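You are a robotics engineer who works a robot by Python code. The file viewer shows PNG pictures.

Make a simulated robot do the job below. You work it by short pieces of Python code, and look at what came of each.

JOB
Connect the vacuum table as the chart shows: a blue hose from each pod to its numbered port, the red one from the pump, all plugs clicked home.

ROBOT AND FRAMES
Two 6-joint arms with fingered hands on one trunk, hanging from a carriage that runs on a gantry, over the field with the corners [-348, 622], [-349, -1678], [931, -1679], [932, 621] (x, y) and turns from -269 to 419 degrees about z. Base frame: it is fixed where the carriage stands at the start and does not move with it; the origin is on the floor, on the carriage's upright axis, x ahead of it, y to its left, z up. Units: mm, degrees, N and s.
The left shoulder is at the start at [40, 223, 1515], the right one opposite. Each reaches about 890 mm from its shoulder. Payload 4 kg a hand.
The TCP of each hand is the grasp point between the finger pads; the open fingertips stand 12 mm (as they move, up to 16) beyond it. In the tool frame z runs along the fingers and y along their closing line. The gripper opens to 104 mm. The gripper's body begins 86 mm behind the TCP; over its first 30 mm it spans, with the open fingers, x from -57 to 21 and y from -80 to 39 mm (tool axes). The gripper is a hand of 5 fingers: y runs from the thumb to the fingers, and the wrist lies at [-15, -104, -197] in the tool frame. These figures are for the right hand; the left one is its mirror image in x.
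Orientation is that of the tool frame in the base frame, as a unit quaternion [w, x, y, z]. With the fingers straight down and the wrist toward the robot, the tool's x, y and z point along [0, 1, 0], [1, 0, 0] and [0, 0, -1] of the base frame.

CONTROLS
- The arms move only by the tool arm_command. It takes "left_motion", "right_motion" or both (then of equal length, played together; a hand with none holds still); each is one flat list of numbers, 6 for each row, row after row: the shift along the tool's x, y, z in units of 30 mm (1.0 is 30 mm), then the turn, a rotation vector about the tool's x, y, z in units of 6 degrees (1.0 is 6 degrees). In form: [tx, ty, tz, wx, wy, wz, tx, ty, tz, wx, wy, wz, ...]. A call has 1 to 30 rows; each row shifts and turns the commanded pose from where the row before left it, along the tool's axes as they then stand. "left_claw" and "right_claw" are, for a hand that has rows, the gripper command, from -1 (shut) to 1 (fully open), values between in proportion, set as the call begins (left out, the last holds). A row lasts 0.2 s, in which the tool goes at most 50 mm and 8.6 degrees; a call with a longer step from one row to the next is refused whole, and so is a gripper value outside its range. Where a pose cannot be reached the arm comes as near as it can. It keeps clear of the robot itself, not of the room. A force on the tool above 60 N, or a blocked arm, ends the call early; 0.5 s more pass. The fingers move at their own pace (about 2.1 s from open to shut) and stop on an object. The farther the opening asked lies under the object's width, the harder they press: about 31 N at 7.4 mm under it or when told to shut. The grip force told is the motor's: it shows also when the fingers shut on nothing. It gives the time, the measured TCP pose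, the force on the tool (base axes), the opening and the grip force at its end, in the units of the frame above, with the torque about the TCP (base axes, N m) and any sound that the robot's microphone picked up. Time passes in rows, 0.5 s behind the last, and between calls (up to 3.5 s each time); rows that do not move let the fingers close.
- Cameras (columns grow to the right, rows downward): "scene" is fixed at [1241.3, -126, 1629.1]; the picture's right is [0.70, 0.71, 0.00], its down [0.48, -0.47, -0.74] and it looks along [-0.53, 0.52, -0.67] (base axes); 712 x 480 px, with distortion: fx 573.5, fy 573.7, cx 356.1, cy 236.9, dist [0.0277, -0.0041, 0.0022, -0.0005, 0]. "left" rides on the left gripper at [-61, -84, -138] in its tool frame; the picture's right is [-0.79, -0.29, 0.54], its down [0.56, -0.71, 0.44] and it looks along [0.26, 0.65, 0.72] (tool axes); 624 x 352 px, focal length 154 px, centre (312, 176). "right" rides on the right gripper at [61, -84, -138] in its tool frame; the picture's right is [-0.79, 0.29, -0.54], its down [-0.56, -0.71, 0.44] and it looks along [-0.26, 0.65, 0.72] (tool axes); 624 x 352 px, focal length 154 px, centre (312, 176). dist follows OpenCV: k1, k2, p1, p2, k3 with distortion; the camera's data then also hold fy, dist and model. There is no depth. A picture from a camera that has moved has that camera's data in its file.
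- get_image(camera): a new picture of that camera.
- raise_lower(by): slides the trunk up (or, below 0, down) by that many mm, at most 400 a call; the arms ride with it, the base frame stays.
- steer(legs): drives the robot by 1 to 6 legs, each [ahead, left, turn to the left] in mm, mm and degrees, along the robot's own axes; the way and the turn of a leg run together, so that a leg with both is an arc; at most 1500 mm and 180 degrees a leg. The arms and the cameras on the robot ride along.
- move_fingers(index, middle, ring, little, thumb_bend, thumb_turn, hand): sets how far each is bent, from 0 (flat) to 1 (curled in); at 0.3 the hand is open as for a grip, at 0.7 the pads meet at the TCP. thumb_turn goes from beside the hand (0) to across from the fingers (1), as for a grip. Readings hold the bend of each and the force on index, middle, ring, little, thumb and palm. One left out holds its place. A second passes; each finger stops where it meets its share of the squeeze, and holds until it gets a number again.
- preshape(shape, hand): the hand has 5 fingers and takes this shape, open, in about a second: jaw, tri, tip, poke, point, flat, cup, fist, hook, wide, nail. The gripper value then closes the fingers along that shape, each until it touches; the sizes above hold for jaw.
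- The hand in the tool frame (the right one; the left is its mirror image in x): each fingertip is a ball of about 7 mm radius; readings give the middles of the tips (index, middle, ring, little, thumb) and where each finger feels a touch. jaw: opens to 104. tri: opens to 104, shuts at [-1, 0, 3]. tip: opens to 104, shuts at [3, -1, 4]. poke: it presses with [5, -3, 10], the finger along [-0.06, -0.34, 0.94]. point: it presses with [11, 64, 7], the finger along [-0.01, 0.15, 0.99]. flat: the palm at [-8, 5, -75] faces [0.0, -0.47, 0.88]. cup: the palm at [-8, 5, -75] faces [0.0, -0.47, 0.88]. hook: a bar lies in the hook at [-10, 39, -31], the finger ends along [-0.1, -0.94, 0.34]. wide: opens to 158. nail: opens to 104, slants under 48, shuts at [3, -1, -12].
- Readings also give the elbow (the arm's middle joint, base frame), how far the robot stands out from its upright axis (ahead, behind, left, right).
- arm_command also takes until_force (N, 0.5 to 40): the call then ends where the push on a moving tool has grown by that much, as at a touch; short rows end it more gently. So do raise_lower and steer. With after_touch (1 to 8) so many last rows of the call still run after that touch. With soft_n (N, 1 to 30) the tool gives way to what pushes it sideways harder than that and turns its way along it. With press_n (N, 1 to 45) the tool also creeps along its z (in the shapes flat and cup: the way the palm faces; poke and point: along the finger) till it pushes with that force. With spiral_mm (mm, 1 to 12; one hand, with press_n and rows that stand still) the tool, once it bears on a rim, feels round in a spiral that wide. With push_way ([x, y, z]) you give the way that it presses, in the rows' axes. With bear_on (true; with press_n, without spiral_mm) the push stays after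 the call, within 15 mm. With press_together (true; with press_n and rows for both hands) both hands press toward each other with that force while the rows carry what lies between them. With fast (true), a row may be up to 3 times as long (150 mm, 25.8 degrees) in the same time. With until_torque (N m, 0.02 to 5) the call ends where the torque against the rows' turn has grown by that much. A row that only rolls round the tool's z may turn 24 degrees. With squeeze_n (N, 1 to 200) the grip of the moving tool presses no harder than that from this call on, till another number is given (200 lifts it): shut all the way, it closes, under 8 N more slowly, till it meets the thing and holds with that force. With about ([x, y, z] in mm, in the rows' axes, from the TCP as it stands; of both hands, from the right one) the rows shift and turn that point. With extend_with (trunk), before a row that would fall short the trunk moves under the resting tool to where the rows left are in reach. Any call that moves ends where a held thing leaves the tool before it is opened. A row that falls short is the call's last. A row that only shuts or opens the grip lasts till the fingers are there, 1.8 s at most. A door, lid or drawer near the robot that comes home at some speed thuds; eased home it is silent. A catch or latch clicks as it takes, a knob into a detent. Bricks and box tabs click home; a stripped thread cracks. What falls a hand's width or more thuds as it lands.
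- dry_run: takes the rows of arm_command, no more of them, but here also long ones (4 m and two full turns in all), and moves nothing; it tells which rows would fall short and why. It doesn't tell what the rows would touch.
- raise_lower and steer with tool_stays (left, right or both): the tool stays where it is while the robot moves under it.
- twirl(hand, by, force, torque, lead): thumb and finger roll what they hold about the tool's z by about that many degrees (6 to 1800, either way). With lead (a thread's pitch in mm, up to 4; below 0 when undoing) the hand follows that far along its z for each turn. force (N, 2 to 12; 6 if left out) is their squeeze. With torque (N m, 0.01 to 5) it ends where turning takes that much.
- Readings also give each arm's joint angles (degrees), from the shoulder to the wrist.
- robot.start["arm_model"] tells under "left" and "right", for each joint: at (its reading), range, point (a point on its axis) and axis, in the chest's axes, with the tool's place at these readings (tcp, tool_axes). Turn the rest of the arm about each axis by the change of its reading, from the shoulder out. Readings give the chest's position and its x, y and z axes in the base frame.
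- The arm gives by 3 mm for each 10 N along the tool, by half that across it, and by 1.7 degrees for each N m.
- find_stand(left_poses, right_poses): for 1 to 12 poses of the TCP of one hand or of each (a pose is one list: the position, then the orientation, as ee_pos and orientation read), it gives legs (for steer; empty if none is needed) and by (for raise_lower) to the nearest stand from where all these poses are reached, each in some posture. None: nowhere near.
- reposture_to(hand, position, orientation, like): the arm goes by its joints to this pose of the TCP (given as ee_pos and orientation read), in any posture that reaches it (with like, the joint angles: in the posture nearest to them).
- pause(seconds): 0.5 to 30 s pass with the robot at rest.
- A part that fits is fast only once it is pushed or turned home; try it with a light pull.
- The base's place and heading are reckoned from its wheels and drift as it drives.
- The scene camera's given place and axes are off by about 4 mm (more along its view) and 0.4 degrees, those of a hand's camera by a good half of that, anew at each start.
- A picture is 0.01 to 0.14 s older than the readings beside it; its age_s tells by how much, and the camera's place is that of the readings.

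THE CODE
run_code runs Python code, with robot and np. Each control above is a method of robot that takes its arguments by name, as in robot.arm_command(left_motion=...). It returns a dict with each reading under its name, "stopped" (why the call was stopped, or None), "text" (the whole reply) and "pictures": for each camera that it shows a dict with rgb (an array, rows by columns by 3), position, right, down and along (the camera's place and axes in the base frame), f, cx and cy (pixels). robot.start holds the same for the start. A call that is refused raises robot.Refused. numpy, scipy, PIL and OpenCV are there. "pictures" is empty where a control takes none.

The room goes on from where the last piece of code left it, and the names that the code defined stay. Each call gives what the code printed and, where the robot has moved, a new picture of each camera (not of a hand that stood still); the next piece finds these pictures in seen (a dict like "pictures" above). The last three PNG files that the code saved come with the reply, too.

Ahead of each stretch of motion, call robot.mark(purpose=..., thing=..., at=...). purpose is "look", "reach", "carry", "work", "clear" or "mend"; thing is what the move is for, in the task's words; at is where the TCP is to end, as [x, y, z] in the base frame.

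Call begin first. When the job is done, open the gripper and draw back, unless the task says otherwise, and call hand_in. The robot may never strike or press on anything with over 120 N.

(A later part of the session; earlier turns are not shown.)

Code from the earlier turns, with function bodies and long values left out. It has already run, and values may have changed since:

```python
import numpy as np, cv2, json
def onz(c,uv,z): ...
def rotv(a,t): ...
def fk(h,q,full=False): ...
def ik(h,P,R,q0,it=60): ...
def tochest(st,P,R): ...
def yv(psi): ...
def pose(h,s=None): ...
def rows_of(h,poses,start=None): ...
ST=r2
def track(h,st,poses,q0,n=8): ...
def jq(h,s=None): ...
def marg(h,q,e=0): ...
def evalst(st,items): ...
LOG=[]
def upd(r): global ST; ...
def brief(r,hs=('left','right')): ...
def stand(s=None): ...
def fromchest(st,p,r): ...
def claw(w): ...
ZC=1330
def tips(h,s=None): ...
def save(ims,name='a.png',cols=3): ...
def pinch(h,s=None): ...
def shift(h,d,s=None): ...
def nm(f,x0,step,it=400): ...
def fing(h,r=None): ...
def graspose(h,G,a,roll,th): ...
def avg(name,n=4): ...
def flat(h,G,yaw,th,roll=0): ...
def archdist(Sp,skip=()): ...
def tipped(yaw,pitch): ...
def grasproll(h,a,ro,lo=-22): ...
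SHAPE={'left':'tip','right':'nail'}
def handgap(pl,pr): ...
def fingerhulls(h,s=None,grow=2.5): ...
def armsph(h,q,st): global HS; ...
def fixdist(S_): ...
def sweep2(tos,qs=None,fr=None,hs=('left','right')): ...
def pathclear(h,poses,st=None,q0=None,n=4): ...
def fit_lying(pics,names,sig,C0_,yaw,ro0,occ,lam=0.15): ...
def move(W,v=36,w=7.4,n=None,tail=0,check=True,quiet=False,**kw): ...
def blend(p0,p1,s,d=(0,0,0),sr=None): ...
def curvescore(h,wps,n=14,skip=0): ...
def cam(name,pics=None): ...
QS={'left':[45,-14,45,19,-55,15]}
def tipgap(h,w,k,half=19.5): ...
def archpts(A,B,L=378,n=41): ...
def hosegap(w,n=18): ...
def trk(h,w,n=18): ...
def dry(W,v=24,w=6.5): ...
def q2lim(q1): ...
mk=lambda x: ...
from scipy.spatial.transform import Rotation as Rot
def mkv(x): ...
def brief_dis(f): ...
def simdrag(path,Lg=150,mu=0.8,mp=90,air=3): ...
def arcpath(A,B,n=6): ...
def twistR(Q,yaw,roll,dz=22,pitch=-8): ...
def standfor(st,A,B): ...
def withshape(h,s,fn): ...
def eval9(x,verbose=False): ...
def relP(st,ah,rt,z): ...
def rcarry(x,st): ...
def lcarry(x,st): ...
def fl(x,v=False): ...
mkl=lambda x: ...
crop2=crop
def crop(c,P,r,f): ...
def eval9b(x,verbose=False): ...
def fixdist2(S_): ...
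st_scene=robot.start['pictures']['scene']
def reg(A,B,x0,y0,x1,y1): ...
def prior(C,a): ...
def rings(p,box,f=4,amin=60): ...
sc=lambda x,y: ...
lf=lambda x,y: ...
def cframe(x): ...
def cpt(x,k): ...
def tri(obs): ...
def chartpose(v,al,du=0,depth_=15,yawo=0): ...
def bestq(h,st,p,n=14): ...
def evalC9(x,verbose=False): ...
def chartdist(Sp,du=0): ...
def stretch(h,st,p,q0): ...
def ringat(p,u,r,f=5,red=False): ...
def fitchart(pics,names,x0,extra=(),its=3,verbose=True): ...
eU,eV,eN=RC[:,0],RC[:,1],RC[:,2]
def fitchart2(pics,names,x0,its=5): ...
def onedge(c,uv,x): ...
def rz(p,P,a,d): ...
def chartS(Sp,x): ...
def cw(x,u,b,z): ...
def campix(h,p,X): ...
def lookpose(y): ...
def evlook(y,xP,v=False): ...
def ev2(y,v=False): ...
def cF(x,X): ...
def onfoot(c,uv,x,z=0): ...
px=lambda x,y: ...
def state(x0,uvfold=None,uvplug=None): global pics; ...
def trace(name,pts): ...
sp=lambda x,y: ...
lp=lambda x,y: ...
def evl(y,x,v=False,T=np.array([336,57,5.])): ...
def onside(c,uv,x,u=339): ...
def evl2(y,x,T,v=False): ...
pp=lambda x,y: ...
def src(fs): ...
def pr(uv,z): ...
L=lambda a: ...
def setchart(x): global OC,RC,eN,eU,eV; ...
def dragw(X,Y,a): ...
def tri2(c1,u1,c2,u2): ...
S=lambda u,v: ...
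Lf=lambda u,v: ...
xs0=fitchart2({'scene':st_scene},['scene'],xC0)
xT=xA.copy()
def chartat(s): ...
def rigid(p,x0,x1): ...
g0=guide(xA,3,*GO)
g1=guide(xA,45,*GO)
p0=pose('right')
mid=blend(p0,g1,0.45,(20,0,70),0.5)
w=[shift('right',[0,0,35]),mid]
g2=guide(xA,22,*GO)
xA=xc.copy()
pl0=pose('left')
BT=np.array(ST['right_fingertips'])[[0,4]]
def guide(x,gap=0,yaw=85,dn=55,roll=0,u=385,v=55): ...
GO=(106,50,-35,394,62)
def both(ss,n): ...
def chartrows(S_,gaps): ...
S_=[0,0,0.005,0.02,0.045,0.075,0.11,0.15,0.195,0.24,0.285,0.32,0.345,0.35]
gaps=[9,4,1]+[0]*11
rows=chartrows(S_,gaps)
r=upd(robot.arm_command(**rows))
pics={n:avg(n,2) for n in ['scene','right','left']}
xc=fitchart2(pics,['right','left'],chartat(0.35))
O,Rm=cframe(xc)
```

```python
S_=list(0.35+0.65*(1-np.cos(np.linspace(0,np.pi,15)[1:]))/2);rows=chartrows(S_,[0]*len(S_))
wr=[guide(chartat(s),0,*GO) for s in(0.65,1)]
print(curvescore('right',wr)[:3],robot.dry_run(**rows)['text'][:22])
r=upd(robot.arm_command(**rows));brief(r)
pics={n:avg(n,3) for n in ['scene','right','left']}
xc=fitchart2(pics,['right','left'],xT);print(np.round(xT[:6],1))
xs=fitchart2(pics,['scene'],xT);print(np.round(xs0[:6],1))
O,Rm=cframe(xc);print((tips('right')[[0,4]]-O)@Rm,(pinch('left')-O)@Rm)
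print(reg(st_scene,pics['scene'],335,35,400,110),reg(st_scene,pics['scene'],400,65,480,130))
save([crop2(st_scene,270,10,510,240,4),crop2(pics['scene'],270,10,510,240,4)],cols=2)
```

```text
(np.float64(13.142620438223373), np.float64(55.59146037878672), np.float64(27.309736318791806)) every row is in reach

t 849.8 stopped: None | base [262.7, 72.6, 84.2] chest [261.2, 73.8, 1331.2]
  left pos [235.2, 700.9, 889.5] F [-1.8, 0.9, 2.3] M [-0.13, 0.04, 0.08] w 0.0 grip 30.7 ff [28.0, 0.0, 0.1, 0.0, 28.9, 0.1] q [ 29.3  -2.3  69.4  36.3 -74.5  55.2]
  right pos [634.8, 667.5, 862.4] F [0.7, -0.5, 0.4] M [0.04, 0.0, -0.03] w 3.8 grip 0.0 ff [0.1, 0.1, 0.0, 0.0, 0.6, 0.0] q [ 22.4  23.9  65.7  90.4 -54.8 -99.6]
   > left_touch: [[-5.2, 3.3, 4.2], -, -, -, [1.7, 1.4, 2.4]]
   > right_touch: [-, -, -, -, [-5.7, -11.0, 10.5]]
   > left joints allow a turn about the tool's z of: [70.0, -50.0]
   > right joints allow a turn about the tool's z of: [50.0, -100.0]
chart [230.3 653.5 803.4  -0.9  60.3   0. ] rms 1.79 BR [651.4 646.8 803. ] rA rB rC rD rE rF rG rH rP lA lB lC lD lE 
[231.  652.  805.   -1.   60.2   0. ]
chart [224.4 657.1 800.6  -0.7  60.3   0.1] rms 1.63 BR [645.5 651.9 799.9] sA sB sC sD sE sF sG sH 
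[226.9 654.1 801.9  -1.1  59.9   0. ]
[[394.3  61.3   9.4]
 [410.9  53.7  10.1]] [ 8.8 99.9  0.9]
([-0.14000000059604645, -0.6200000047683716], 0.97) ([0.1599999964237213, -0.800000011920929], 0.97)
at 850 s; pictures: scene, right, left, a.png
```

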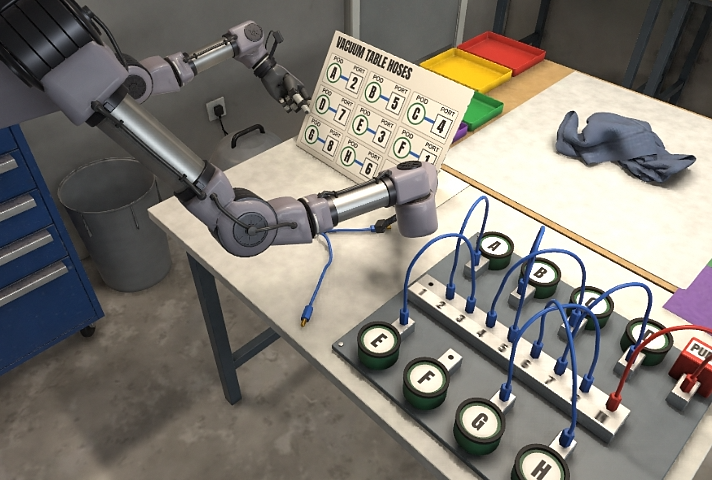

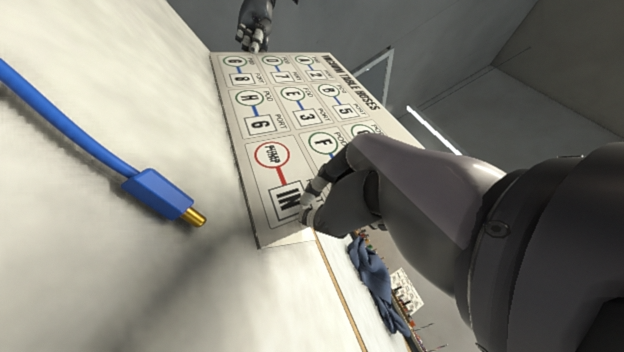

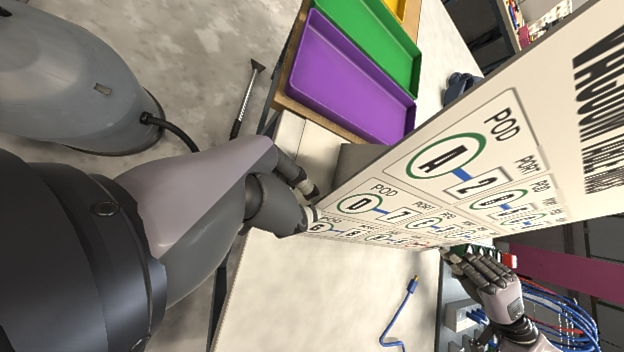

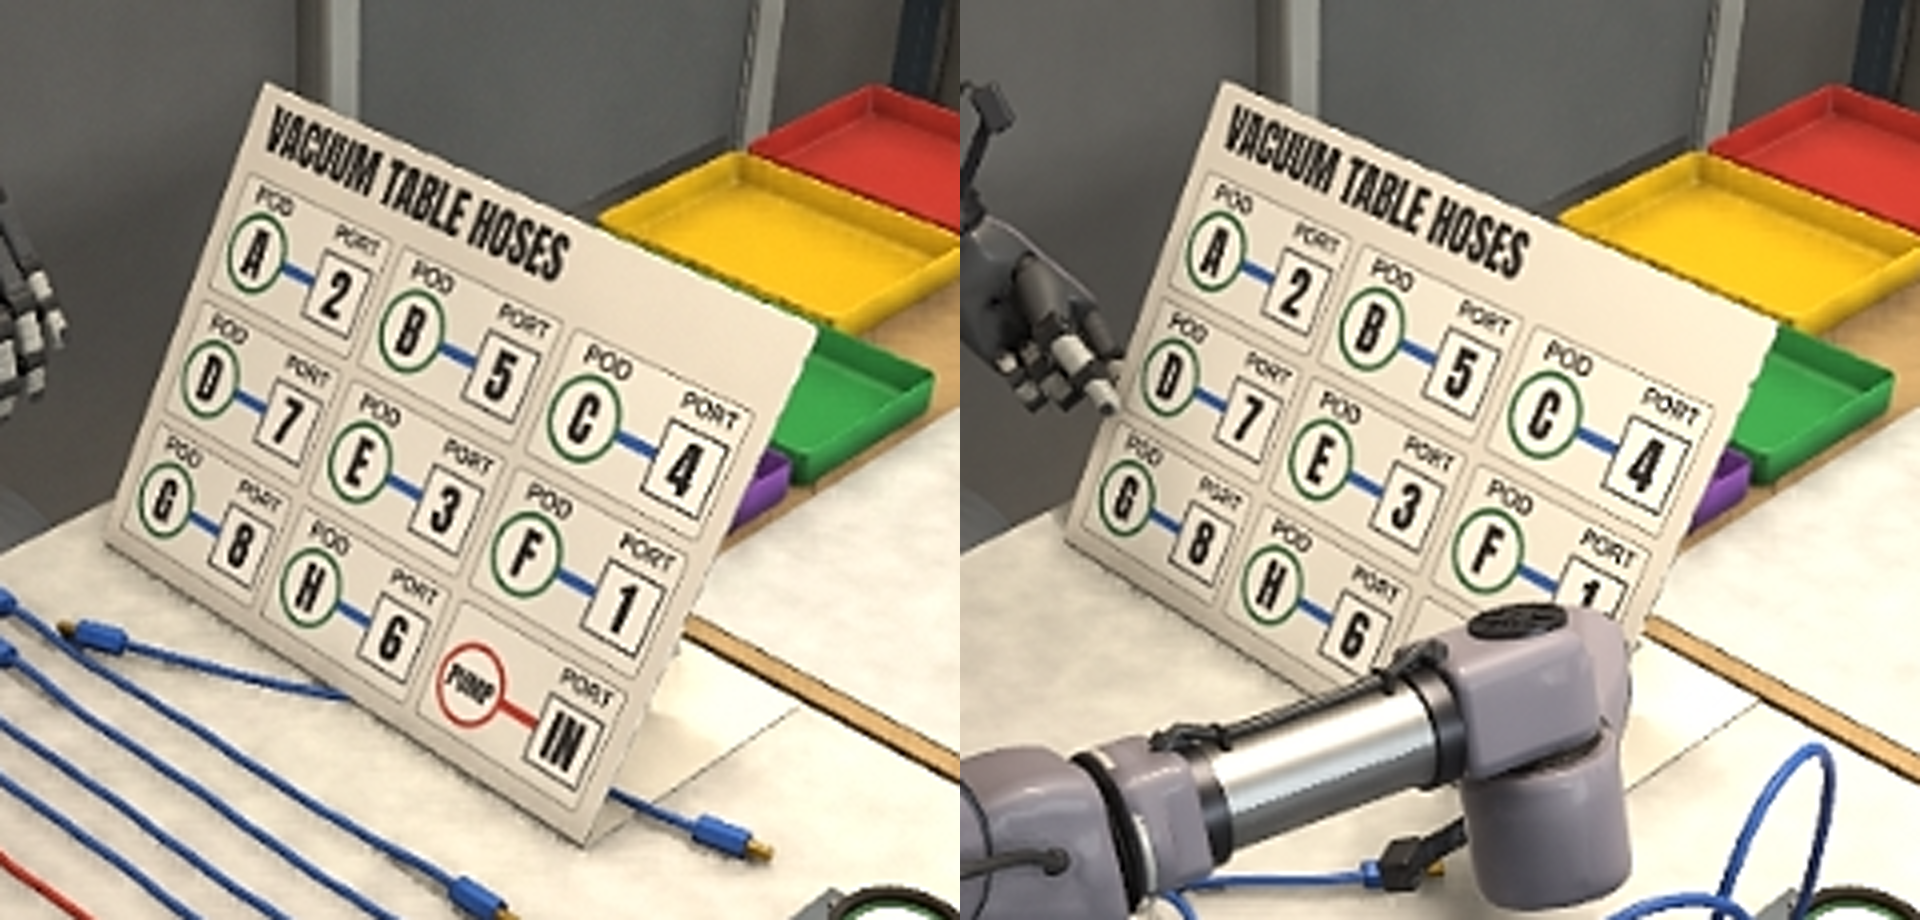

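```python
setchart(xc);xCH=xc.copy()
pics={n:avg(n,5) for n in ['scene','right','left']}
Cr,ar,ror,ims=fit_lying(pics,['right','left'],[0.3,0.6],np.array([609.7,566.7,807.6]),48,30,fingerhulls('right'))
print(Cr,ar,ror,'grasp roll',grasproll('right',ar,ror));save(ims)
yawR=np.degrees(np.arctan2(ar[1],ar[0]));print(yawR)
G=Cr-3.5*ar;G[2]=809.6
for st in [stand(),(300,0,84,ZC),(400,-50,90,ZC),(400,-50,100,ZC),(450,-80,105,ZC),(500,-80,110,ZC)]:
    m,qs=evalst(st,[('right',[flat('right',G,yawR,38)],jq('right'))]);S_=armsph('right',qs[0],st)
    print(np.round(st),round(m,1),np.round(qs[0]),'chart %.0f arch %.0f'%(chartdist(S_),archdist(S_)))
```

```text
fit C [611.2 566.1 807.7] axis [57. 82. -1.] roll 33 offs [0.1 0.1 0.4 0.8] score 980 | alts [(880, [0.5, -0.6, 0.6]), (731, [2.0, -0.7, 0.2]), (740, [1.8, -0.6, 0.1]), (908, [0.1, -0.1, 0.0])]
[611.2 566.1 807.7] [ 0.6  0.8 -0. ] 33.37856443378146 grasp roll 3.378564433781449
54.94847394474357
[ 261.   74.   84. 1331.] 4.7 [ -8.   5.  97.  27. -24. -81.] chart 62 arch 185
[ 300    0   84 1330] 4.8 [  4.  -3.  86.  21. -24. -83.] chart 62 arch 185
[ 400  -50   90 1330] 0.3 [  8. -11.  76.  -4. -17. -64.] chart 62 arch 185
[ 400  -50  100 1330] 1.6 [  1.  -1.  80. -22. -15. -34.] chart 62 arch 185
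[ 450  -80  105 1330] 1.2 [  4.  -0.  73. -46. -14.  -8.] chart 62 arch 185
[ 500  -80  110 1330] 2.2 [  2.  -0.  73. -60. -17.   8.] chart 62 arch 185
at 850 s; pictures: a.png
```

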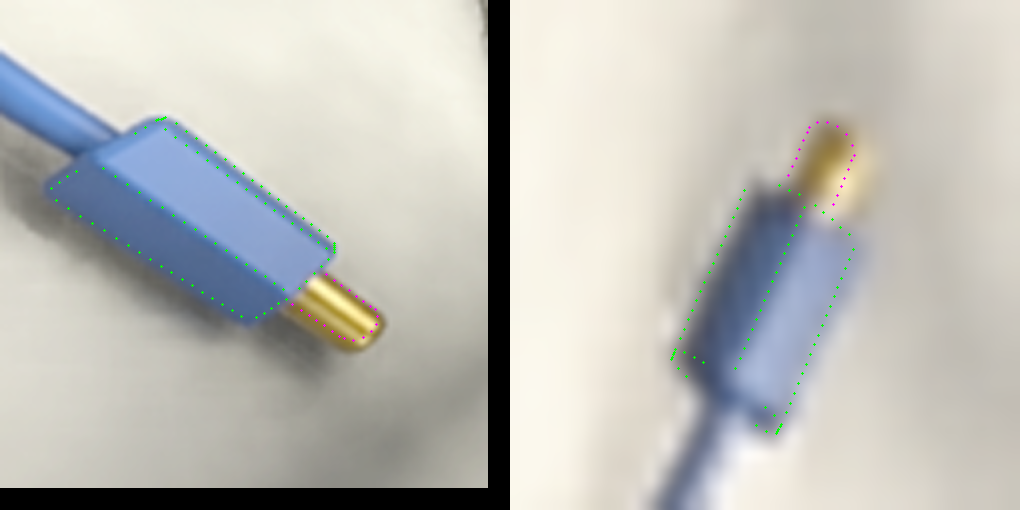

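```python
i=[j for j,r_ in enumerate(LOG) if abs(r_['time_s']-835.8)<0.3][-1];rl=LOG[i];print(i,rl['time_s'],list(rl['pictures']))
cs=cam('scene',pics)
print(np.round(onz(cs,(308,313),807)),np.round(onz(cs,(304,324),807)))
pp={'right':rl['pictures'].get('right'),'scene':pics['scene'],'left':pics['left']}
Cf,af,rof,ims=fit_lying(pp,['right','scene'] if pp['right'] else ['scene'],[0.3,0.8],np.array([686,298,807.5]),-65,30,fingerhulls('right',rl))
print(Cf,af,rof,'grasp roll',grasproll('right',af,rof));yawF=np.degrees(np.arctan2(af[1],af[0]));print(yawF)
save(ims+[crop2(pics['scene'],288,295,328,335,13)])
```

```text
372 835.8 []
[685. 301. 807.] [700. 279. 807.]
fit C [685.2 297.8 807.8] axis [ 54. -84.  -3.] roll 29 offs [-0.  0.] score 167 | alts [(160, [-2.1, -0.5, 0.7]), (154, [-1.7, -0.7, 1.0]), (165, [-0.0, 0.0, -0.1]), (154, [-2.0, -0.5, 0.8])]
[685.2 297.8 807.8] [ 0.5 -0.8 -0. ] 28.89274697327385 grasp roll -1.107253026726184
-57.44708284922487
at 850 s; pictures: a.png
```

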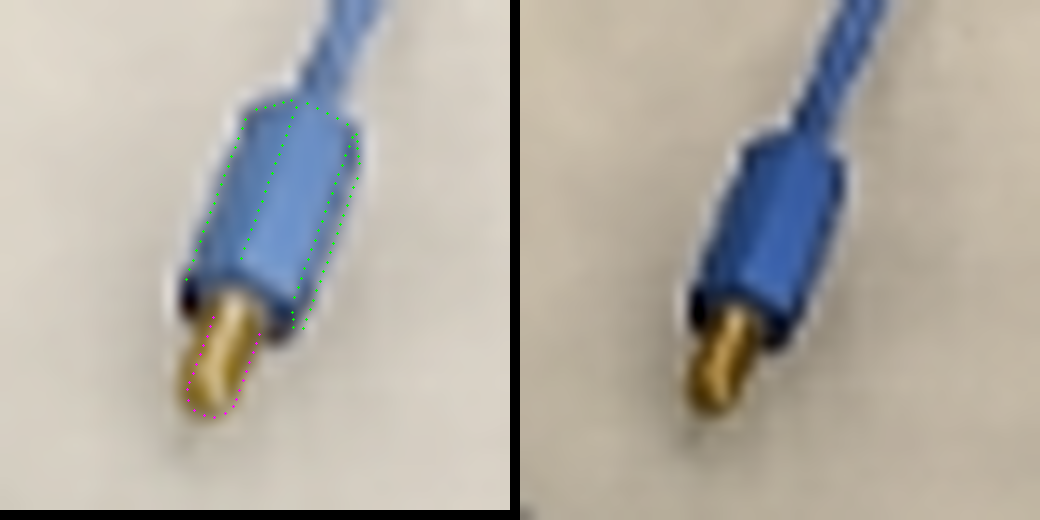

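```python
def fp(h,C,yaw,d=(0,0,0),th=38,roll=0):
    G=np.array(C,float)-3.5*yv(yaw);G[2]=809.6;return flat(h,G+np.array(d,float),yaw,th,roll)
PL=fp('left',Cr,yawR);PR=fp('right',Cf,yawF)
print('gap',handgap(PL,PR),QS)
res=[]
for hd in range(-30,61,10):
  for ah in range(480,760,40):
    for lf in range(-200,201,40):
        M=np.array([648,432.]);P=M-yv(hd)[:2]*ah+yv(hd+90)[:2]*lf
        if P[0]>60 and P[1]>100: continue
        st=(P[0],P[1],hd,ZC)
        ml,ql=evalst(st,[('left',[PL],[0,10,90,0,-50,0])])
        if ml<1: continue
        mr,qr=evalst(st,[('right',[PR],[0,10,90,0,-50,0])])
        if mr<1: continue
        SL=armsph('left',ql[0],st);SR=armsph('right',qr[0],st)
        g=(np.linalg.norm(SL[:,None,:3]-SR[None,:,:3],axis=2)-SL[:,None,3]-SR[None,:,3]).min()
        res.append((round(min(ml,mr),1),np.round(st[:3]).tolist(),round(ml,1),round(mr,1),int(g),int(chartdist(SL)),np.round(ql[0]).tolist(),np.round(qr[0]).tolist()))
for r_ in sorted(res,key=lambda r:-r[0])[:20]: print(r_)
print(len(res))
print(robot.find_stand(left_poses=[list(PL[0])+list(Rot.from_matrix(PL[1]).as_quat()[[3,0,1,2]])],right_poses=[list(PR[0])+list(Rot.from_matrix(PR[1]).as_quat()[[3,0,1,2]])])['text'])
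```

```text
gap 39.90254330554447 {'left': [45, -14, 45, 19, -55, 15]}
0
legs: [[-75.0, 0.0, 0.0], [0.0, 0.0, -15.0]]
by: -500.0
at 850 s; pictures: scene
```

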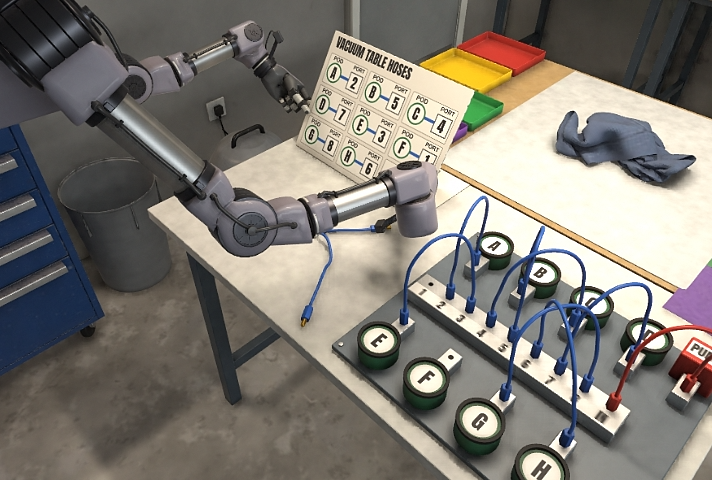

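```python
print(ST['trunk travel left (down, up)']);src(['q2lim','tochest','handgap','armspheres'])
import time;t0=time.time()
res=[]
for zc in(1100,1200,1330,1420):
 for hd in range(-20,41,15):
  for ah in range(480,900,60):
    for lf in(-120,-60,0,60,120):
        M=np.array([648,432.]);P=M-yv(hd)[:2]*ah+yv(hd+90)[:2]*lf
        if P[0]>60 and P[1]>100: continue
        st=(P[0],P[1],hd,zc)
        ml,ql=evalst(st,[('left',[PL],[10,10,80,0,-50,0])])
        if ml<-8: continue
        mr,qr=evalst(st,[('right',[PR],[10,10,80,0,-50,0])])
        res.append((round(min(ml,mr),1),np.round(st).tolist(),round(ml,1),round(mr,1),np.round(ql[0]).tolist(),np.round(qr[0]).tolist()))
for r_ in sorted(res,key=lambda r:-r[0])[:14]: print(r_)
print(len(res),time.time()-t0)
```

```text
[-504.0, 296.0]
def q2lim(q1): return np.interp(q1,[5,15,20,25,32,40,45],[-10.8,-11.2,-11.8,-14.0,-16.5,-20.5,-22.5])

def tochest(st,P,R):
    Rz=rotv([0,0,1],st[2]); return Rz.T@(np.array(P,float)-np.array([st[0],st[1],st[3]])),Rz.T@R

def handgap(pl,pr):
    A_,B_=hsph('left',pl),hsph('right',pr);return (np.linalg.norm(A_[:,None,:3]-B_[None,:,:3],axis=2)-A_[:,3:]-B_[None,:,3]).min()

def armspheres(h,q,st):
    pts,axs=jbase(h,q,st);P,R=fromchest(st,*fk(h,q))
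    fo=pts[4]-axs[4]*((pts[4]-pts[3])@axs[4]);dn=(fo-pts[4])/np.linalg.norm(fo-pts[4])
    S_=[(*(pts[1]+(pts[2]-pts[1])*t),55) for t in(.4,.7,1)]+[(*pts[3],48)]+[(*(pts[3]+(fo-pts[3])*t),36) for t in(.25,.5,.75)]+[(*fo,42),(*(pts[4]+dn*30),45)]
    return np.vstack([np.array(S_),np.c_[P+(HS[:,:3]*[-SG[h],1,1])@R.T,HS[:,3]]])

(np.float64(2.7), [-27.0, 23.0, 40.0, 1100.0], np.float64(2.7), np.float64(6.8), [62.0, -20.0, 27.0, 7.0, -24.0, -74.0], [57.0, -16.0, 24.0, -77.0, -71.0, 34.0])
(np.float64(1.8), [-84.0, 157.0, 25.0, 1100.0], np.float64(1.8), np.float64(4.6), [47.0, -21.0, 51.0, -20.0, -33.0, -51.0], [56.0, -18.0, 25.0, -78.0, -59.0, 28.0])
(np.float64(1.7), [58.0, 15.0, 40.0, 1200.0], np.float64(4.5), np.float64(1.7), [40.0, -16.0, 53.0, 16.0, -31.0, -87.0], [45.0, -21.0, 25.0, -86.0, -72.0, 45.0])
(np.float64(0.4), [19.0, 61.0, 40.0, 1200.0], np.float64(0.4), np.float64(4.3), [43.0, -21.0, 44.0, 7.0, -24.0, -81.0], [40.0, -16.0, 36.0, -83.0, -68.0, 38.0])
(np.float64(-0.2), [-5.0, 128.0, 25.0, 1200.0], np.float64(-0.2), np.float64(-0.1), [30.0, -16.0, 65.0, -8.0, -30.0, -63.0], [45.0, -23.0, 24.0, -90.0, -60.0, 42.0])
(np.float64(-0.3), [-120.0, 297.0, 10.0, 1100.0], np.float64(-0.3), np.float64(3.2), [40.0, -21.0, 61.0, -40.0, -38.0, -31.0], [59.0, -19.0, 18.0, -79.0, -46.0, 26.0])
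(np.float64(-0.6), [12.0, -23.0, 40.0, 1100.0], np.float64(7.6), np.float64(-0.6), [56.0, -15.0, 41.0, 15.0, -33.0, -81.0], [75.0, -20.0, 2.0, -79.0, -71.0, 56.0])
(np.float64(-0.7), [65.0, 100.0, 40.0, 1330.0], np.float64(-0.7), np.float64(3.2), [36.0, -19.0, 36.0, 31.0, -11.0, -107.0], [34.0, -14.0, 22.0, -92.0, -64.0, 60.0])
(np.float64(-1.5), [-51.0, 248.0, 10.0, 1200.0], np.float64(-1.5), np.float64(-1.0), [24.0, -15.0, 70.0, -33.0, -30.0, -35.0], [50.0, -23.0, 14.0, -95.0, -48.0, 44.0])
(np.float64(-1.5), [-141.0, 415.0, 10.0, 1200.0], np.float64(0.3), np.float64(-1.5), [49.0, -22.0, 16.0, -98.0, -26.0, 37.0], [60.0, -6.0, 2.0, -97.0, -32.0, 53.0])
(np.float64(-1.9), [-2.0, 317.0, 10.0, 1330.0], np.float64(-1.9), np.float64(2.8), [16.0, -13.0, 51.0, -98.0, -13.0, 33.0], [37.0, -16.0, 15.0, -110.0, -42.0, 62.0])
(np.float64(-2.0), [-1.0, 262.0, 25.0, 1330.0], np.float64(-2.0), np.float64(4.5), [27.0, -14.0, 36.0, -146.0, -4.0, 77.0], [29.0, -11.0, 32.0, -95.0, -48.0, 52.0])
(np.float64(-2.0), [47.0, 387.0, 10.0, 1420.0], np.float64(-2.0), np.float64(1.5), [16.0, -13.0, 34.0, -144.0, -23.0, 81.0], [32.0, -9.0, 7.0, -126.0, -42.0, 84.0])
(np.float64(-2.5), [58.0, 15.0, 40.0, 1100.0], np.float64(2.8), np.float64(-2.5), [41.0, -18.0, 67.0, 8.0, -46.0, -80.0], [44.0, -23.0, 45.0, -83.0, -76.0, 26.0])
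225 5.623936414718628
at 850 s; pictures: none, as the robot has not moved
```

```python
QL0=[40,-16,50,16,-30,-87];QR0=[42,-17,30,-85,-68,45]
def armgap(ql,qr,st):
    SL=armsph('left',ql,st);SR=armsph('right',qr,st)
    return (np.linalg.norm(SL[:,None,:3]-SR[None,:,:3],axis=2)-SL[:,None,3]-SR[None,:,3]).min(),chartdist(SL)
def ev(x,v=False):
    st=tuple(x)
    ml,ql=evalst(st,[('left',[fp('left',Cr,yawR,(0,0,30)),PL],QL0)]);mr,qr=evalst(st,[('right',[fp('right',Cf,yawF,(0,0,30)),PR],QR0)])
    g,ch=armgap(ql[1],qr[1],st)
    if v: print(np.round(x),'m %.1f %.1f gap %.0f chart %.0f'%(ml,mr,g,ch),np.round(ql[1]),np.round(qr[1]))
    dt=np.hypot(max(0,192-x[0]),max(0,245-x[1]))
    return -min(ml,mr,6)+0.1*max(0,160-dt)+0.1*max(0,40-ch)+0.005*abs(x[3]-1330)
for x0 in [(60,50,40,1260),(100,40,45,1300),(0,0,42,1150),(150,0,55,1280)]:
    o=nm(ev,x0,[30,30,4,40],200);ev(o.x,True)
```

```text
[  49.   46.   40. 1273.] m 2.1 2.1 gap 5 chart 64 [ 43. -17.  36.  26. -16. -98.] [ 47. -16.   8. -90. -68.  61.]
[  96.   15.   47. 1301.] m 2.1 2.1 gap 37 chart 64 [  51.  -14.   19.   63.  -16. -135.] [ 44. -16.   8. -88. -72.  65.]
[  66.  -23.   47. 1202.] m 4.4 4.4 gap 9 chart 64 [  54.  -17.   28.   32.  -23. -103.] [ 48. -17.  21. -83. -75.  48.]
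[ 133.   16.   53. 1313.] m -0.6 -0.6 gap 41 chart 61 [  57.  -16.    6.   86.  -17. -160.] [ 29. -14.  33. -85. -76.  56.]
at 850 s; pictures: none, as the robot has not moved
```

```python
def scan(h,poses,q0,hds,zc=ZC,top=6):
    res=[]
    for hd in hds:
        best=[]
        for X in range(-40,420,30):
            for Y in range(-200,101,30):
                st=(X,Y,hd,zc);m,q=evalst(st,[(h,poses,q0)]);best.append((round(m,1),X,Y,np.round(q[-1]).tolist()))
        best.sort(key=lambda r:-r[0]);print(h,hd,best[:3])
scan('left',[PL],[10,5,80,30,-25,-80],(20,30,40,50))
scan('right',[fp('right',(655,335,807),-50)],QR0,(40,50,60))
```

```text
left 20 [(np.float64(7.2), 230, -200, [29.0, 35.0, 38.0, 104.0, -32.0, -140.0]), (np.float64(6.6), 260, -200, [20.0, 38.0, 47.0, 105.0, -30.0, -135.0]), (np.float64(6.2), 170, -170, [35.0, 29.0, 33.0, 97.0, -29.0, -140.0])]
left 30 [(np.float64(8.9), 290, -200, [32.0, 29.0, 39.0, 96.0, -37.0, -140.0]), (np.float64(8.6), 320, -200, [25.0, 32.0, 47.0, 97.0, -36.0, -136.0]), (np.float64(8.5), 350, -200, [20.0, 35.0, 53.0, 100.0, -35.0, -134.0])]
left 40 [(np.float64(11.1), 410, -200, [26.0, 29.0, 48.0, 94.0, -43.0, -139.0]), (np.float64(10.5), 380, -200, [31.0, 26.0, 42.0, 92.0, -43.0, -140.0]), (np.float64(9.8), 380, -170, [22.0, 25.0, 58.0, 86.0, -39.0, -130.0])]
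left 50 [(np.float64(11.5), 410, -140, [24.0, 15.0, 60.0, 76.0, -45.0, -129.0]), (np.float64(11.4), 410, -170, [32.0, 17.0, 46.0, 82.0, -46.0, -138.0]), (np.float64(11.2), 380, -140, [28.0, 12.0, 55.0, 74.0, -44.0, -131.0])]
right 40 [(np.float64(1.9), 20, 100, [41.0, -14.0, 8.0, -98.0, -59.0, 66.0]), (np.float64(0.7), 50, 100, [33.0, -16.0, 23.0, -97.0, -60.0, 59.0]), (np.float64(0.2), 80, 70, [38.0, -19.0, 11.0, -99.0, -64.0, 66.0])]
right 50 [(np.float64(8.5), -10, 100, [32.0, -5.0, 27.0, -85.0, -58.0, 55.0]), (np.float64(7.6), 20, 100, [27.0, -7.0, 35.0, -85.0, -60.0, 52.0]), (np.float64(6.5), 20, 70, [35.0, -8.0, 22.0, -88.0, -61.0, 59.0])]
right 60 [(np.float64(14.2), -10, 100, [22.0, 3.0, 44.0, -73.0, -62.0, 48.0]), (np.float64(12.6), 20, 70, [25.0, -1.0, 41.0, -76.0, -65.0, 51.0]), (np.float64(11.9), -40, 100, [26.0, 5.0, 38.0, -72.0, -59.0, 51.0])]
at 850 s; pictures: none, as the robot has not moved
```

```python
def ev(x,v=False,thl=38,thr=38):
    st=tuple(x[:4]);rl,rr=np.clip(x[4:6],-6,6)
    pl=[fp('left',Cr,yawR,(0,0,25),thl,rl),fp('left',Cr,yawR,(0,0,-2),thl,rl)];pr=[fp('right',Cf,yawF,(0,0,25),thr,rr),fp('right',Cf,yawF,(0,0,-2),thr,rr)]
    ml,ql=evalst(st,[('left',pl,QL0)]);mr,qr=evalst(st,[('right',pr,QR0)])
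    g,ch=armgap(ql[1],qr[1],st)
    if v: print(np.round(x),'m %.1f %.1f gap %.0f chart %.0f'%(ml,mr,g,ch),np.round(ql[1]),np.round(qr[1]))
    dt=np.hypot(max(0,192-x[0]),max(0,245-x[1]))
    return -min(ml,mr,6)+0.1*max(0,160-dt)+0.1*max(0,40-ch)+0.002*abs(x[3]-1330)+0.15*max(0,35-g)+0.02*(abs(x[4])+abs(x[5]))
for th in(38,42):
  for x0 in [(96,15,47,1300,0,0),(70,-30,49,1200,0,0),(60,-80,52,1120,0,0)]:
    o=nm(lambda x:ev(x,False,th,th),x0,[30,30,4,40,3,3],320);ev(o.x,True,th,th)
```

```text
[ 108.  -39.   51. 1234.   -4.   15.] m 4.5 4.5 gap 35 chart 63 [  56.  -14.   21.   58.  -23. -127.] [ 48. -17.  17. -78. -79.  49.]
[  97.  -49.   52. 1187.   -9.    5.] m 5.1 5.3 gap 35 chart 63 [  60.  -16.   21.   55.  -25. -121.] [ 46. -17.  29. -77. -81.  40.]
[  77.  -67.   52. 1123.   -3.    0.] m 4.6 4.8 gap 21 chart 63 [  68.  -17.   16.   45.  -26. -110.] [ 51. -17.  31. -78. -82.  38.]
[  82.  -10.   49. 1233.   -6.   15.] m 4.3 4.4 gap 45 chart 63 [  56.  -16.   20.   53.  -23. -117.] [ 42. -16.  31. -75. -76.  41.]
[  77.  -32.   49. 1194.   -8.    4.] m 5.1 5.1 gap 40 chart 63 [  60.  -15.   20.   48.  -25. -111.] [ 46. -17.  31. -75. -77.  40.]
[  53.  -18.   45. 1199.   -6.    9.] m 4.7 4.7 gap 34 chart 63 [  58.  -14.   24.   43.  -24. -105.] [ 53. -17.  16. -74. -74.  44.]
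at 850 s; pictures: none, as the robot has not moved
```

```python
SS=(102.,-37.,51.,1220.)
ev(np.r_[SS,-4,4],True);print(grasproll('left',ar,ror),grasproll('right',af,rof))
PL=fp('left',Cr,yawR,roll=-4);PR=fp('right',Cf,yawF,roll=4)
qL=evalst(SS,[('left',[PL],QL0)])[1][0];qR=evalst(SS,[('right',[PR],QR0)])[1][0]
def stretchposes(x,span=392,st=SS):
    ah,rt,z,dg,rl,rr=x;M=np.array([st[0],st[1],z])+yv(st[2])*ah+yv(st[2]-90)*rt;c=yv(st[2]-90+dg)
    return graspose('left',M-c*span/2,-c,rl,38),graspose('right',M+c*span/2,c,rr,38)
def evs(x,v=False):
    a,b=stretchposes(x);tl=track('left',SS,[PL,(PL[0]+[0,0,20],PL[1]),a],qL,4);tr=track('right',SS,[PR,(PR[0]+[0,0,20],PR[1]),b],qR,4)
    ml=[marg('left',q[:6],q[6]) for q in tl];mr=[marg('right',q[:6],q[6]) for q in tr]
    gs=[armgap(p[:6],q[:6],SS) for p,q in zip(tl[::2],tr[::2])];g=min(k[0] for k in gs);ch=min(k[1] for k in gs)
    SR=armsph('right',tr[-1][:6],SS);SL=armsph('left',tl[-1][:6],SS);fx=min(fixdist(SR),fixdist(SL));ac=archdist(SR)
    if v: print(np.round(x),'ml',np.round(ml,1),'mr',np.round(mr,1),'gap %.0f chart %.0f fix %.0f arch %.0f'%(g,ch,fx,ac),np.round(a[0]),np.round(b[0]),np.round(tl[-1]),np.round(tr[-1]))
    return -min(min(ml),min(mr),4)-0.3*min(ml[-1],mr[-1],5)+0.15*max(0,30-g)+0.1*max(0,50-ch)+0.1*max(0,25-fx)+0.1*max(0,40-ac)+0.01*abs(x[4]-x[5])+0.003*(abs(x[4])+abs(x[5]))+0.003*abs(x[2]-880)
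for x0 in [(620,30,880,0,0,0),(620,30,900,0,-25,-25),(620,30,900,0,25,25)]:
    o=nm(evs,x0,[30,30,30,8,10,10],200);evs(o.x,True)
```

```text
[ 102.  -37.   51. 1220.   -4.    4.] m 4.9 4.0 gap 30 chart 63 [  55.  -15.   25.   51.  -25. -120.] [ 45. -17.  25. -79. -79.  46.]
Traceback (most recent call last):
  File "code503", line 2, in <module>
    ev(np.r_[SS,-4,4],True);print(grasproll('left',ar,ror),grasproll('right',af,rof))
                                  ~~~~~~~~~^^^^^^^^^^^^^^^
  File "code124", line 6, in grasproll
    u,v=basis_uv(a);y=np.cross([0,0,1.],a)*(-SG[h]);y/=np.linalg.norm(y);up_=np.cross(a,y)*(-SG[h])
        ~~~~~~~~^^^
  File "code124", line 3, in basis_uv
    b,p=plugpts(np.zeros(3),a,0);u=b[0]-a*(b[0]@a);u/=np.linalg.norm(u)
        ~~~~~~~^^^^^^^^^^^^^^^^^
  File "code21", line 17, in plugpts
    C=np.array(C,float);h=PL['L']/2
                          ~~^^^^^
TypeError: tuple indices must be integers or slices, not str
at 850 s; pictures: none, as the robot has not moved
```

```python
import linecache,re,types
keys=[k for k in linecache.cache if k.startswith('code')];print(len(keys))
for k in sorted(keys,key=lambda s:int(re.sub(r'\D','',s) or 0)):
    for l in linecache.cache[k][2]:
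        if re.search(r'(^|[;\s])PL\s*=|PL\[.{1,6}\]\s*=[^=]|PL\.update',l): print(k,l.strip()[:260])
def gl(co):
    import dis
    s={i.argval for i in dis.get_instructions(co) if i.opname=='LOAD_GLOBAL'}
    for c_ in co.co_consts:
        if isinstance(c_,types.CodeType): s|=gl(c_)
    return s
mine='PR S L Lf G GO res c cs cl ev scan fp both guide mid pr fs rs w i pp M P O Rm BT SS SL SR QL0 QR0 p0 G0 g0 g1 g2 wl wr ss rows xc xs xA xT t0 dz st m q qs ps src tri2 dragw rigid setchart chartat armgap keys gl X Y rl ims'.split()
use={}
for n_,f_ in list(globals().items()):
    if isinstance(f_,types.FunctionType) and f_.__code__.co_filename.startswith('code'):
        num=int(re.sub(r'\D','',f_.__code__.co_filename))
        if num<482:
            for v_ in gl(f_.__code__)&set(mine): use.setdefault(v_,[]).append(n_)
print(use)
```

```text
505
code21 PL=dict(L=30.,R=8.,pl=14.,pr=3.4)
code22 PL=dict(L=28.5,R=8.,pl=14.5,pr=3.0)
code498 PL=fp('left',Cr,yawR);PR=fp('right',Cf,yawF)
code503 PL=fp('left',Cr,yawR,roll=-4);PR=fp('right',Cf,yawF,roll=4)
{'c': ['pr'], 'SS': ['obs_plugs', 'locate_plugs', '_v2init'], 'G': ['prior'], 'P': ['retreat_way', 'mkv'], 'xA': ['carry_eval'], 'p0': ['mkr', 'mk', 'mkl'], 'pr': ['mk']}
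at 850 s; pictures: none, as the robot has not moved
```

```python
PL=dict(L=28.5,R=8.,pl=14.5,pr=3.0)
SS=6
ST9=(102.,-37.,51.,1220.)
print(grasproll('left',ar,ror),grasproll('right',af,rof))
PkL=fp('left',Cr,yawR,roll=-4);PkR=fp('right',Cf,yawF,roll=4)
qL=evalst(ST9,[('left',[PkL],QL0)])[1][0];qR=evalst(ST9,[('right',[PkR],QR0)])[1][0]
def stretchposes(x,span=392,st=ST9):
    ah,rt,z,dg,rl,rr=x;M=np.array([st[0],st[1],z])+yv(st[2])*ah+yv(st[2]-90)*rt;c=yv(st[2]-90+dg)
    return graspose('left',M-c*span/2,-c,rl,38),graspose('right',M+c*span/2,c,rr,38)
def evs(x,v=False):
    a,b=stretchposes(x);tl=track('left',ST9,[PkL,(PkL[0]+[0,0,20],PkL[1]),a],qL,4);tr=track('right',ST9,[PkR,(PkR[0]+[0,0,20],PkR[1]),b],qR,4)
    ml=[marg('left',q[:6],q[6]) for q in tl];mr=[marg('right',q[:6],q[6]) for q in tr]
    gs=[armgap(p[:6],q[:6],ST9) for p,q in zip(tl[::2],tr[::2])];g=min(k[0] for k in gs);ch=min(k[1] for k in gs)
    SR=armsph('right',tr[-1][:6],ST9);SL=armsph('left',tl[-1][:6],ST9);fx=min(fixdist(SR),fixdist(SL));ac=archdist(SR)
    if v: print(np.round(x),'ml',np.round(ml,1),'mr',np.round(mr,1),'gap %.0f chart %.0f fix %.0f arch %.0f'%(g,ch,fx,ac),np.round(a[0]),np.round(b[0]),np.round(tl[-1]),np.round(tr[-1]))
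    return -min(min(ml),min(mr),4)-0.3*min(ml[-1],mr[-1],5)+0.15*max(0,30-g)+0.1*max(0,50-ch)+0.1*max(0,25-fx)+0.1*max(0,40-ac)+0.01*abs(x[4]-x[5])+0.003*(abs(x[4])+abs(x[5]))+0.003*abs(x[2]-880)
for x0 in [(620,30,880,0,0,0),(620,30,900,0,-25,-25),(620,30,900,0,25,25)]:
    o=nm(evs,x0,[30,30,30,8,10,10],200);evs(o.x,True)
```

```text
-3.378564433781463 -1.107253026726184
[555.  77. 880.  11.   0.   0.] ml [  5.1   5.4   5.8   5.9   5.6 -50.  -50.  -50.  -50. ] mr [ 5.3  5.   4.7  4.5  4.2 -1.  -4.4 -7.1 -8. ] gap 19 chart 64 fix 30 arch 163 [339. 436. 885.] [685. 256. 885.] [  15.  -23.   72. -106.  -76.   25.  158.] [ 16. -19.  86. -68. -53.  -4.   0.]
[599.  51. 882.  19. -10.  -9.] ml [  5.1   5.4   5.8   5.9   5.6 -50.  -50.  -50.  -50. ] mr [ 5.3  5.   4.7  4.5  4.2 -0.2 -3.  -4.4 -4.9] gap 19 chart 64 fix 25 arch 123 [335. 462. 887.] [702. 329. 887.] [  21.  -23.   63. -107.  -82.   41.  115.] [ 22. -17.  75. -70. -41.   8.   0.]
[588. 172. 880.  11.   4.   4.] ml [  5.1   5.4   5.8   5.9   5.6 -50.  -50.  -50.  -50. ] mr [5.3 5.  4.7 4.5 4.2 2.2 2.3 4.2 7.4] gap 19 chart 61 fix 25 arch 118 [434. 405. 885.] [777. 220. 885.] [  30.  -23.   48. -102.  -89.   33.  212.] [ 23.  -6.  81. -52. -57.  -9.   0.]
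at 850 s; pictures: none, as the robot has not moved
```

```python
def stretchposes(x,span=392,st=ST9):
    ah,rt,z,dg,rl,rr,fl,fr_=x;M=np.array([st[0],st[1],z])+yv(st[2])*ah+yv(st[2]-90)*rt;g=st[2]-90+dg;c=yv(g)
    return graspose('left',M-c*span/2,yv(g+180-fl),rl,38),graspose('right',M+c*span/2,yv(g+fr_),rr,38)
def eve(x,v=False,st=ST9):
    a,b=stretchposes(x,392,st);ml,ql=evalst(st,[('left',[a],[45,-17,30,-70,-55,30])]);mr,qr=evalst(st,[('right',[b],[45,-17,30,-70,-55,30])])
    g,ch=armgap(ql[0],qr[0],st);SR=armsph('right',qr[0],st);SL=armsph('left',ql[0],st);fx=min(fixdist(SR),fixdist(SL));ac=archdist(SR)
    if v: print(np.round(x),'m %.1f %.1f gap %.0f chart %.0f fix %.0f arch %.0f'%(ml,mr,g,ch,fx,ac),np.round(a[0]),np.round(b[0]),np.round(ql[0]),np.round(qr[0]))
    return -min(ml,mr,5)+0.2*max(0,30-g)+0.1*max(0,50-ch)+0.1*max(0,25-fx)+0.1*max(0,40-ac)+0.01*abs(x[4]-x[5])+0.003*(abs(x[4])+abs(x[5]))+0.003*abs(x[2]-880)+0.004*(x[6]**2+x[7]**2)
for x0 in [(680,0,900,0,0,0,15,15),(700,0,950,0,-25,-25,15,15),(650,0,900,0,25,25,15,15),(700,0,1000,10,0,0,15,15)]:
    o=nm(eve,x0,[30,30,30,8,10,10,5,5],500);eve(o.x,True)
```

```text
[807.  43. 999.  -0. -29. -26.   9.  10.] m 5.0 10.9 gap 30 chart 50 fix 126 arch 54 [ 490.  685. 1004.] [ 793.  438. 1004.] [  60.  -17.   17. -103.  -53.   67.] [ 53. -11.  35. -92. -45.  51.]
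[779.  58. 941.  -0. -35. -23.  13.   5.] m 5.1 10.0 gap 30 chart 50 fix 63 arch 40 [485. 654. 945.] [787. 406. 946.] [  48.  -17.   27. -115.  -50.   78.] [ 49. -11.  32. -95. -50.  56.]
[711.   6. 875.  -2.  30.  16.  13.  18.] m -0.7 2.6 gap 51 chart 52 fix 47 arch 119 [409. 642. 879.] [701. 385. 880.] [ 79. -18.   2. -65. -56.  22.] [ 43. -19.  44. -67. -60.  -1.]
[ 814.  -23. 1033.   13.  -22.  -22.    9.   11.] m 5.2 5.0 gap 30 chart 56 fix 171 arch 62 [ 419.  694. 1038.] [ 771.  522. 1038.] [ 59. -17.  29. -91. -65.  48.] [ 66. -13.  17. -91. -34.  51.]
at 850 s; pictures: none, as the robot has not moved
```

```python
def jpose(h,q,st): return fromchest(st,*fk(h,np.array(q,float)))
def jpath(h,q0,q1,st,n=5): return [jpose(h,np.array(q0)+(np.array(q1)-np.array(q0))*t,st) for t in np.linspace(0,1,n+1)[1:]]
def ikat(h,p,q0,st=None): return ik(h,*tochest(st or stand(),*p),q0)
st0=stand()
print([np.round(jpose(h,jq(h),st0)[0]-pose(h)[0],1) for h in('left','right')])
wL1=[shift('left',-eU*22+[0,0,3]),shift('left',-eU*55+eN*25+[0,0,10])]
wR1=[shift('right',eN*25+[0,0,10])]
qL1=ikat('left',wL1[-1],jq('left'))[0];qR1=ikat('right',wR1[-1],jq('right'))[0]
def bodypos(h,q,st):
    P=jpose(h,q,st)[0]-[st[0],st[1],0];return np.round([P@yv(st[2]),P@yv(st[2]+90),P[2]])
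for qhL in([15,0,100,45,-45,-90],[20,0,100,45,-50,-80],[20,5,100,45,-55,-60],[25,2,95,45,-60,-70]):
    ws=wL1+jpath('left',qL1,qhL,st0);print(qhL,bodypos('left',qhL,st0),curvescore('left',ws,20)[:4]);sweep2(ST9,{'left':qhL},hs=('left',))
for qhR in([20,0,95,-60,-70,40],[15,0,100,-60,-70,40],[20,-3,90,-70,-70,45]):
    ws=wR1+jpath('right',qR1,qhR,st0);print(qhR,bodypos('right',qhR,st0),curvescore('right',ws,20)[:4]);sweep2(ST9,{'right':qhR},hs=('right',))
```

```text
[array([ 0.6,  0.1, -0.4]), array([0.5, 2.4, 0.1])]
[15, 0, 100, 45, -45, -90] [ 662.  175. 1002.] (np.float64(11.121545847688084), np.float64(633.9894777150105), np.float64(65.18282013766084), np.float64(25.57219743338969))
 sweep left chart 23 arches [646, 626, 606, 586, 566, 548, 529, 512, 496, 480] min 427 fixed 160
[20, 0, 100, 45, -50, -80] [ 676.  161. 1040.] (np.float64(11.506895052609645), np.float64(632.552838668072), np.float64(63.303980624785794), np.float64(24.18473036856713))
 sweep left chart 27 arches [644, 622, 601, 581, 561, 541, 522, 504, 486, 469] min 412 fixed 188
[20, 5, 100, 45, -55, -60] [ 659.  187. 1019.] (np.float64(11.41019720929429), np.float64(628.3509505684696), np.float64(59.31490813752785), np.float64(20.489651831443666))
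 sweep left chart 37 arches [674, 653, 632, 612, 592, 572, 553, 534, 516, 499] min 440 fixed 182
[25, 2, 95, 45, -60, -70] [ 676.  162. 1021.] (np.float64(11.421989156840274), np.float64(630.1531148951026), np.float64(60.92858111442165), np.float64(22.005225033455226))
 sweep left chart 20 arches [647, 625, 603, 582, 562, 542, 522, 504, 485, 468] min 410 fixed 187
[20, 0, 95, -60, -70, 40] [ 567. -422. 1072.] (np.float64(11.800035215718095), np.float64(54.789214623837566), np.float64(25.125859949026108), np.float64(16.41262090911407))
 sweep right chart 185 arches [106, 87, 76, 74, 83, 68, 66, 78, 100, 128] min 67 fixed 148
[15, 0, 100, -60, -70, 40] [ 539. -422. 1060.] (np.float64(11.200033608515383), np.float64(54.81246809451824), np.float64(22.550496910591164), np.float64(20.39833500904426))
 sweep right chart 200 arches [97, 85, 80, 84, 76, 67, 73, 91, 116, 146] min 68 fixed 140
[20, -3, 90, -70, -70, 45] [ 565. -409. 1063.] (np.float64(8.799986012420133), np.float64(55.4260925839031), np.float64(15.507166750919964), np.float64(14.286566618404652))
 sweep right chart 175 arches [111, 93, 83, 80, 87, 73, 68, 77, 97, 124] min 68 fixed 149
at 850 s; pictures: none, as the robot has not moved
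```

```python
def bodyP(st,ah,lf,z): return np.array([st[0],st[1],z])+yv(st[2])*ah+yv(st[2]+90)*lf
def mixpath(h,pa,qa,Pb,qb,st,n=4,bulge=(0,0,0),lead=1.0):
    out=[]
    for t in np.linspace(0,1,n+1)[1:]:
        Rr=jpose(h,np.array(qa)+(np.array(qb)-np.array(qa))*t,st)[1];s=1-(1-t)**lead
        out.append((pa[0]+(Pb-pa[0])*s+np.array(bulge,float)*np.sin(np.pi*t),Rr))
    return out
for qhL in([10,0,110,45,-45,-60],[10,0,110,45,-55,-40],[10,0,110,45,-50,-90]):
  for pos in[(540,200,1000),(560,170,1000)]:
    ws=wL1+mixpath('left',wL1[-1],qL1,bodyP(st0,*pos),qhL,st0,4,lead=1.5);cs_=curvescore('left',ws,20);q=track('left',st0,[pose('left')]+ws,jq('left'),3)[-1][:6]
    print(qhL,pos,np.round(cs_[:4],1),np.round(q));sweep2(ST9,{'left':q},hs=('left',))
for qhR in([20,0,95,-40,-70,20],[20,0,95,-60,-70,40]):
  for pos in[(540,320,1010),(570,300,1010)]:
    ws=wR1+mixpath('right',wR1[-1],qR1,bodyP(st0,pos[0],-pos[1],pos[2]),qhR,st0,5,(-20,-10,20),lead=1.5);cs_=curvescore('right',ws,20);q=track('right',st0,[pose('right')]+ws,jq('right'),3)[-1][:6]
    print(qhR,pos,np.round(cs_[:4],1),np.round(q),cs_[4].min());sweep2(ST9,{'right':q},hs=('right',))
```

```text
[10, 0, 110, 45, -45, -60] (540, 200, 1000) [  9.1 627.9  59.   20.1] [ -5.  11. 121.  54. -37. -60.]
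 sweep left chart 135 arches [689, 674, 660, 645, 631, 618, 605, 592, 580, 569] min 534 fixed 161
[10, 0, 110, 45, -45, -60] (560, 170, 1000) [ 10.4 628.2  59.1  20.4] [ -1.   3. 118.  50. -41. -62.]
 sweep left chart 110 arches [658, 642, 627, 612, 597, 583, 569, 556, 544, 533] min 499 fixed 161
[10, 0, 110, 45, -55, -40] (540, 200, 1000) [ 11.5 623.4  55.2  16.9] [ -0.  17. 118.  57. -48. -35.]
 sweep left chart 134 arches [697, 681, 665, 650, 635, 621, 608, 594, 582, 570] min 533 fixed 161
[10, 0, 110, 45, -55, -40] (560, 170, 1000) [ 11.5 623.5  55.3  17. ] [  4.   9. 115.  51. -52. -37.]
 sweep left chart 109 arches [666, 649, 633, 617, 601, 587, 572, 559, 546, 534] min 498 fixed 161
[10, 0, 110, 45, -50, -90] (540, 200, 1000) [ 10.9 633.6  64.7  25.2] [ -5.   9. 122.  51. -44. -88.]
 sweep left chart 133 arches [672, 659, 645, 632, 620, 608, 597, 586, 575, 565] min 531 fixed 162
[10, 0, 110, 45, -50, -90] (560, 170, 1000) [ 11.4 634.1  64.9  25.7] [ -1.   1. 119.  47. -48. -91.]
 sweep left chart 108 arches [641, 626, 612, 598, 585, 573, 561, 550, 539, 529] min 495 fixed 156
[20, 0, 95, -40, -70, 20] (540, 320, 1010) [-2.3 54.1 45.6 26.3] [ 13. -13. 103. -52. -69.  17.] -2.3
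 sweep right chart 136 arches [185, 175, 167, 162, 160, 149, 135, 129, 131, 139] min 129 fixed 146
[20, 0, 95, -40, -70, 20] (570, 300, 1010) [-3.7 54.1 45.6 26.7] [ 18. -15.  96. -55. -68.  20.] -3.7
 sweep right chart 108 arches [202, 189, 178, 168, 163, 160, 151, 137, 130, 130] min 130 fixed 155
[20, 0, 95, -60, -70, 40] (540, 320, 1010) [-5.  54.9 49.3 30.4] [ 11. -16.  92. -80. -64.  51.] -5.0
 sweep right chart 143 arches [186, 174, 167, 162, 159, 144, 132, 127, 131, 143] min 128 fixed 143
[20, 0, 95, -60, -70, 40] (570, 300, 1010) [-6.1 54.8 49.3 30.3] [ 16. -17.  84. -82. -65.  54.] -6.1
 sweep right chart 115 arches [205, 188, 176, 169, 163, 159, 147, 134, 128, 131] min 128 fixed 150
at 850 s; pictures: none, as the robot has not moved
```

```python
wsL=wL1+mixpath('left',wL1[-1],qL1,bodyP(st0,575,165,1010),[12,0,110,45,-45,-92],st0,4,lead=1.5)
wsR=wR1+mixpath('right',wR1[-1],qR1,bodyP(st0,590,-375,1030),[22,-3,92,-40,-68,20],st0,5,(-10,-10,15),lead=1.3)
qh={}
for h,ws in(('left',wsL),('right',wsR)):
    print(h,np.round(curvescore(h,ws,20)[:4],1));qh[h]=track(h,st0,[pose(h)]+ws,jq(h),3)[-1][:6];print(np.round(qh[h]))
sweep2(ST9,qh);print(dry({'left':wsL,'right':wsR}))
def preL(d): return fp('left',Cr,yawR,d,roll=-4)
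def preR(d): return fp('right',Cf,yawF,d,roll=4)
for h,pre,q0 in(('left',preL((0,0,30)),QL0),('right',preR((0,0,30)),QR0)):
    qe=ikat(h,pre,q0,ST9)[0];ws=jpath(h,qh[h],qe,ST9,5);t=track(h,ST9,[jpose(h,qh[h],ST9)]+ws,qh[h],2);Ss=[armsph(h,q[:6],ST9) for q in t]
    print(h,[np.round(w_[0]).tolist() for w_ in [jpose(h,qh[h],ST9)]+ws],np.round([marg(h,q[:6],q[6]) for q in t],1),'fix',[int(fixdist(s)) for s in Ss],'chart %.0f arch %.0f'%(min(map(chartdist,Ss)),min(map(archdist,Ss))))
```

```text
left [  9.2 635.   65.9  26.7]
[ -1.  -2. 117.  49. -42. -99.]
right [11.2 54.2 45.1 26.3]
[ 22.  -1.  97. -37. -72.  17.]
 sweep left chart 98 arches [634, 619, 604, 589, 576, 562, 550, 538, 527, 517] min 483 fixed 146
 sweep right chart 116 arches [136, 120, 105, 96, 90, 90, 80, 67, 67, 82] min 67 fixed 153
every row is in reach
left [[336.0, 514.0, 899.0], [387.0, 553.0, 867.0], [445.0, 578.0, 846.0], [504.0, 586.0, 836.0], [560.0, 581.0, 836.0], [608.0, 563.0, 845.0]] [9.2 7.3 6.2 4.6 3.8 3.8 4.4 4.6 5.8 6.  5.2] fix [34, 23, 12, 7, 2, 2, 2, 4, 5, 10, 15] chart 50 arch 209
right [[765.0, 186.0, 919.0], [761.0, 203.0, 885.0], [750.0, 223.0, 861.0], [732.0, 246.0, 847.0], [710.0, 273.0, 842.0], [683.0, 302.0, 845.0]] [11.3 10.4  9.8  8.7  8.   6.9  6.5  5.7  5.3  4.4  3.8] fix [106, 86, 66, 51, 35, 26, 18, 15, 13, 14, 15] chart 243 arch 114
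at 850 s; pictures: scene
```

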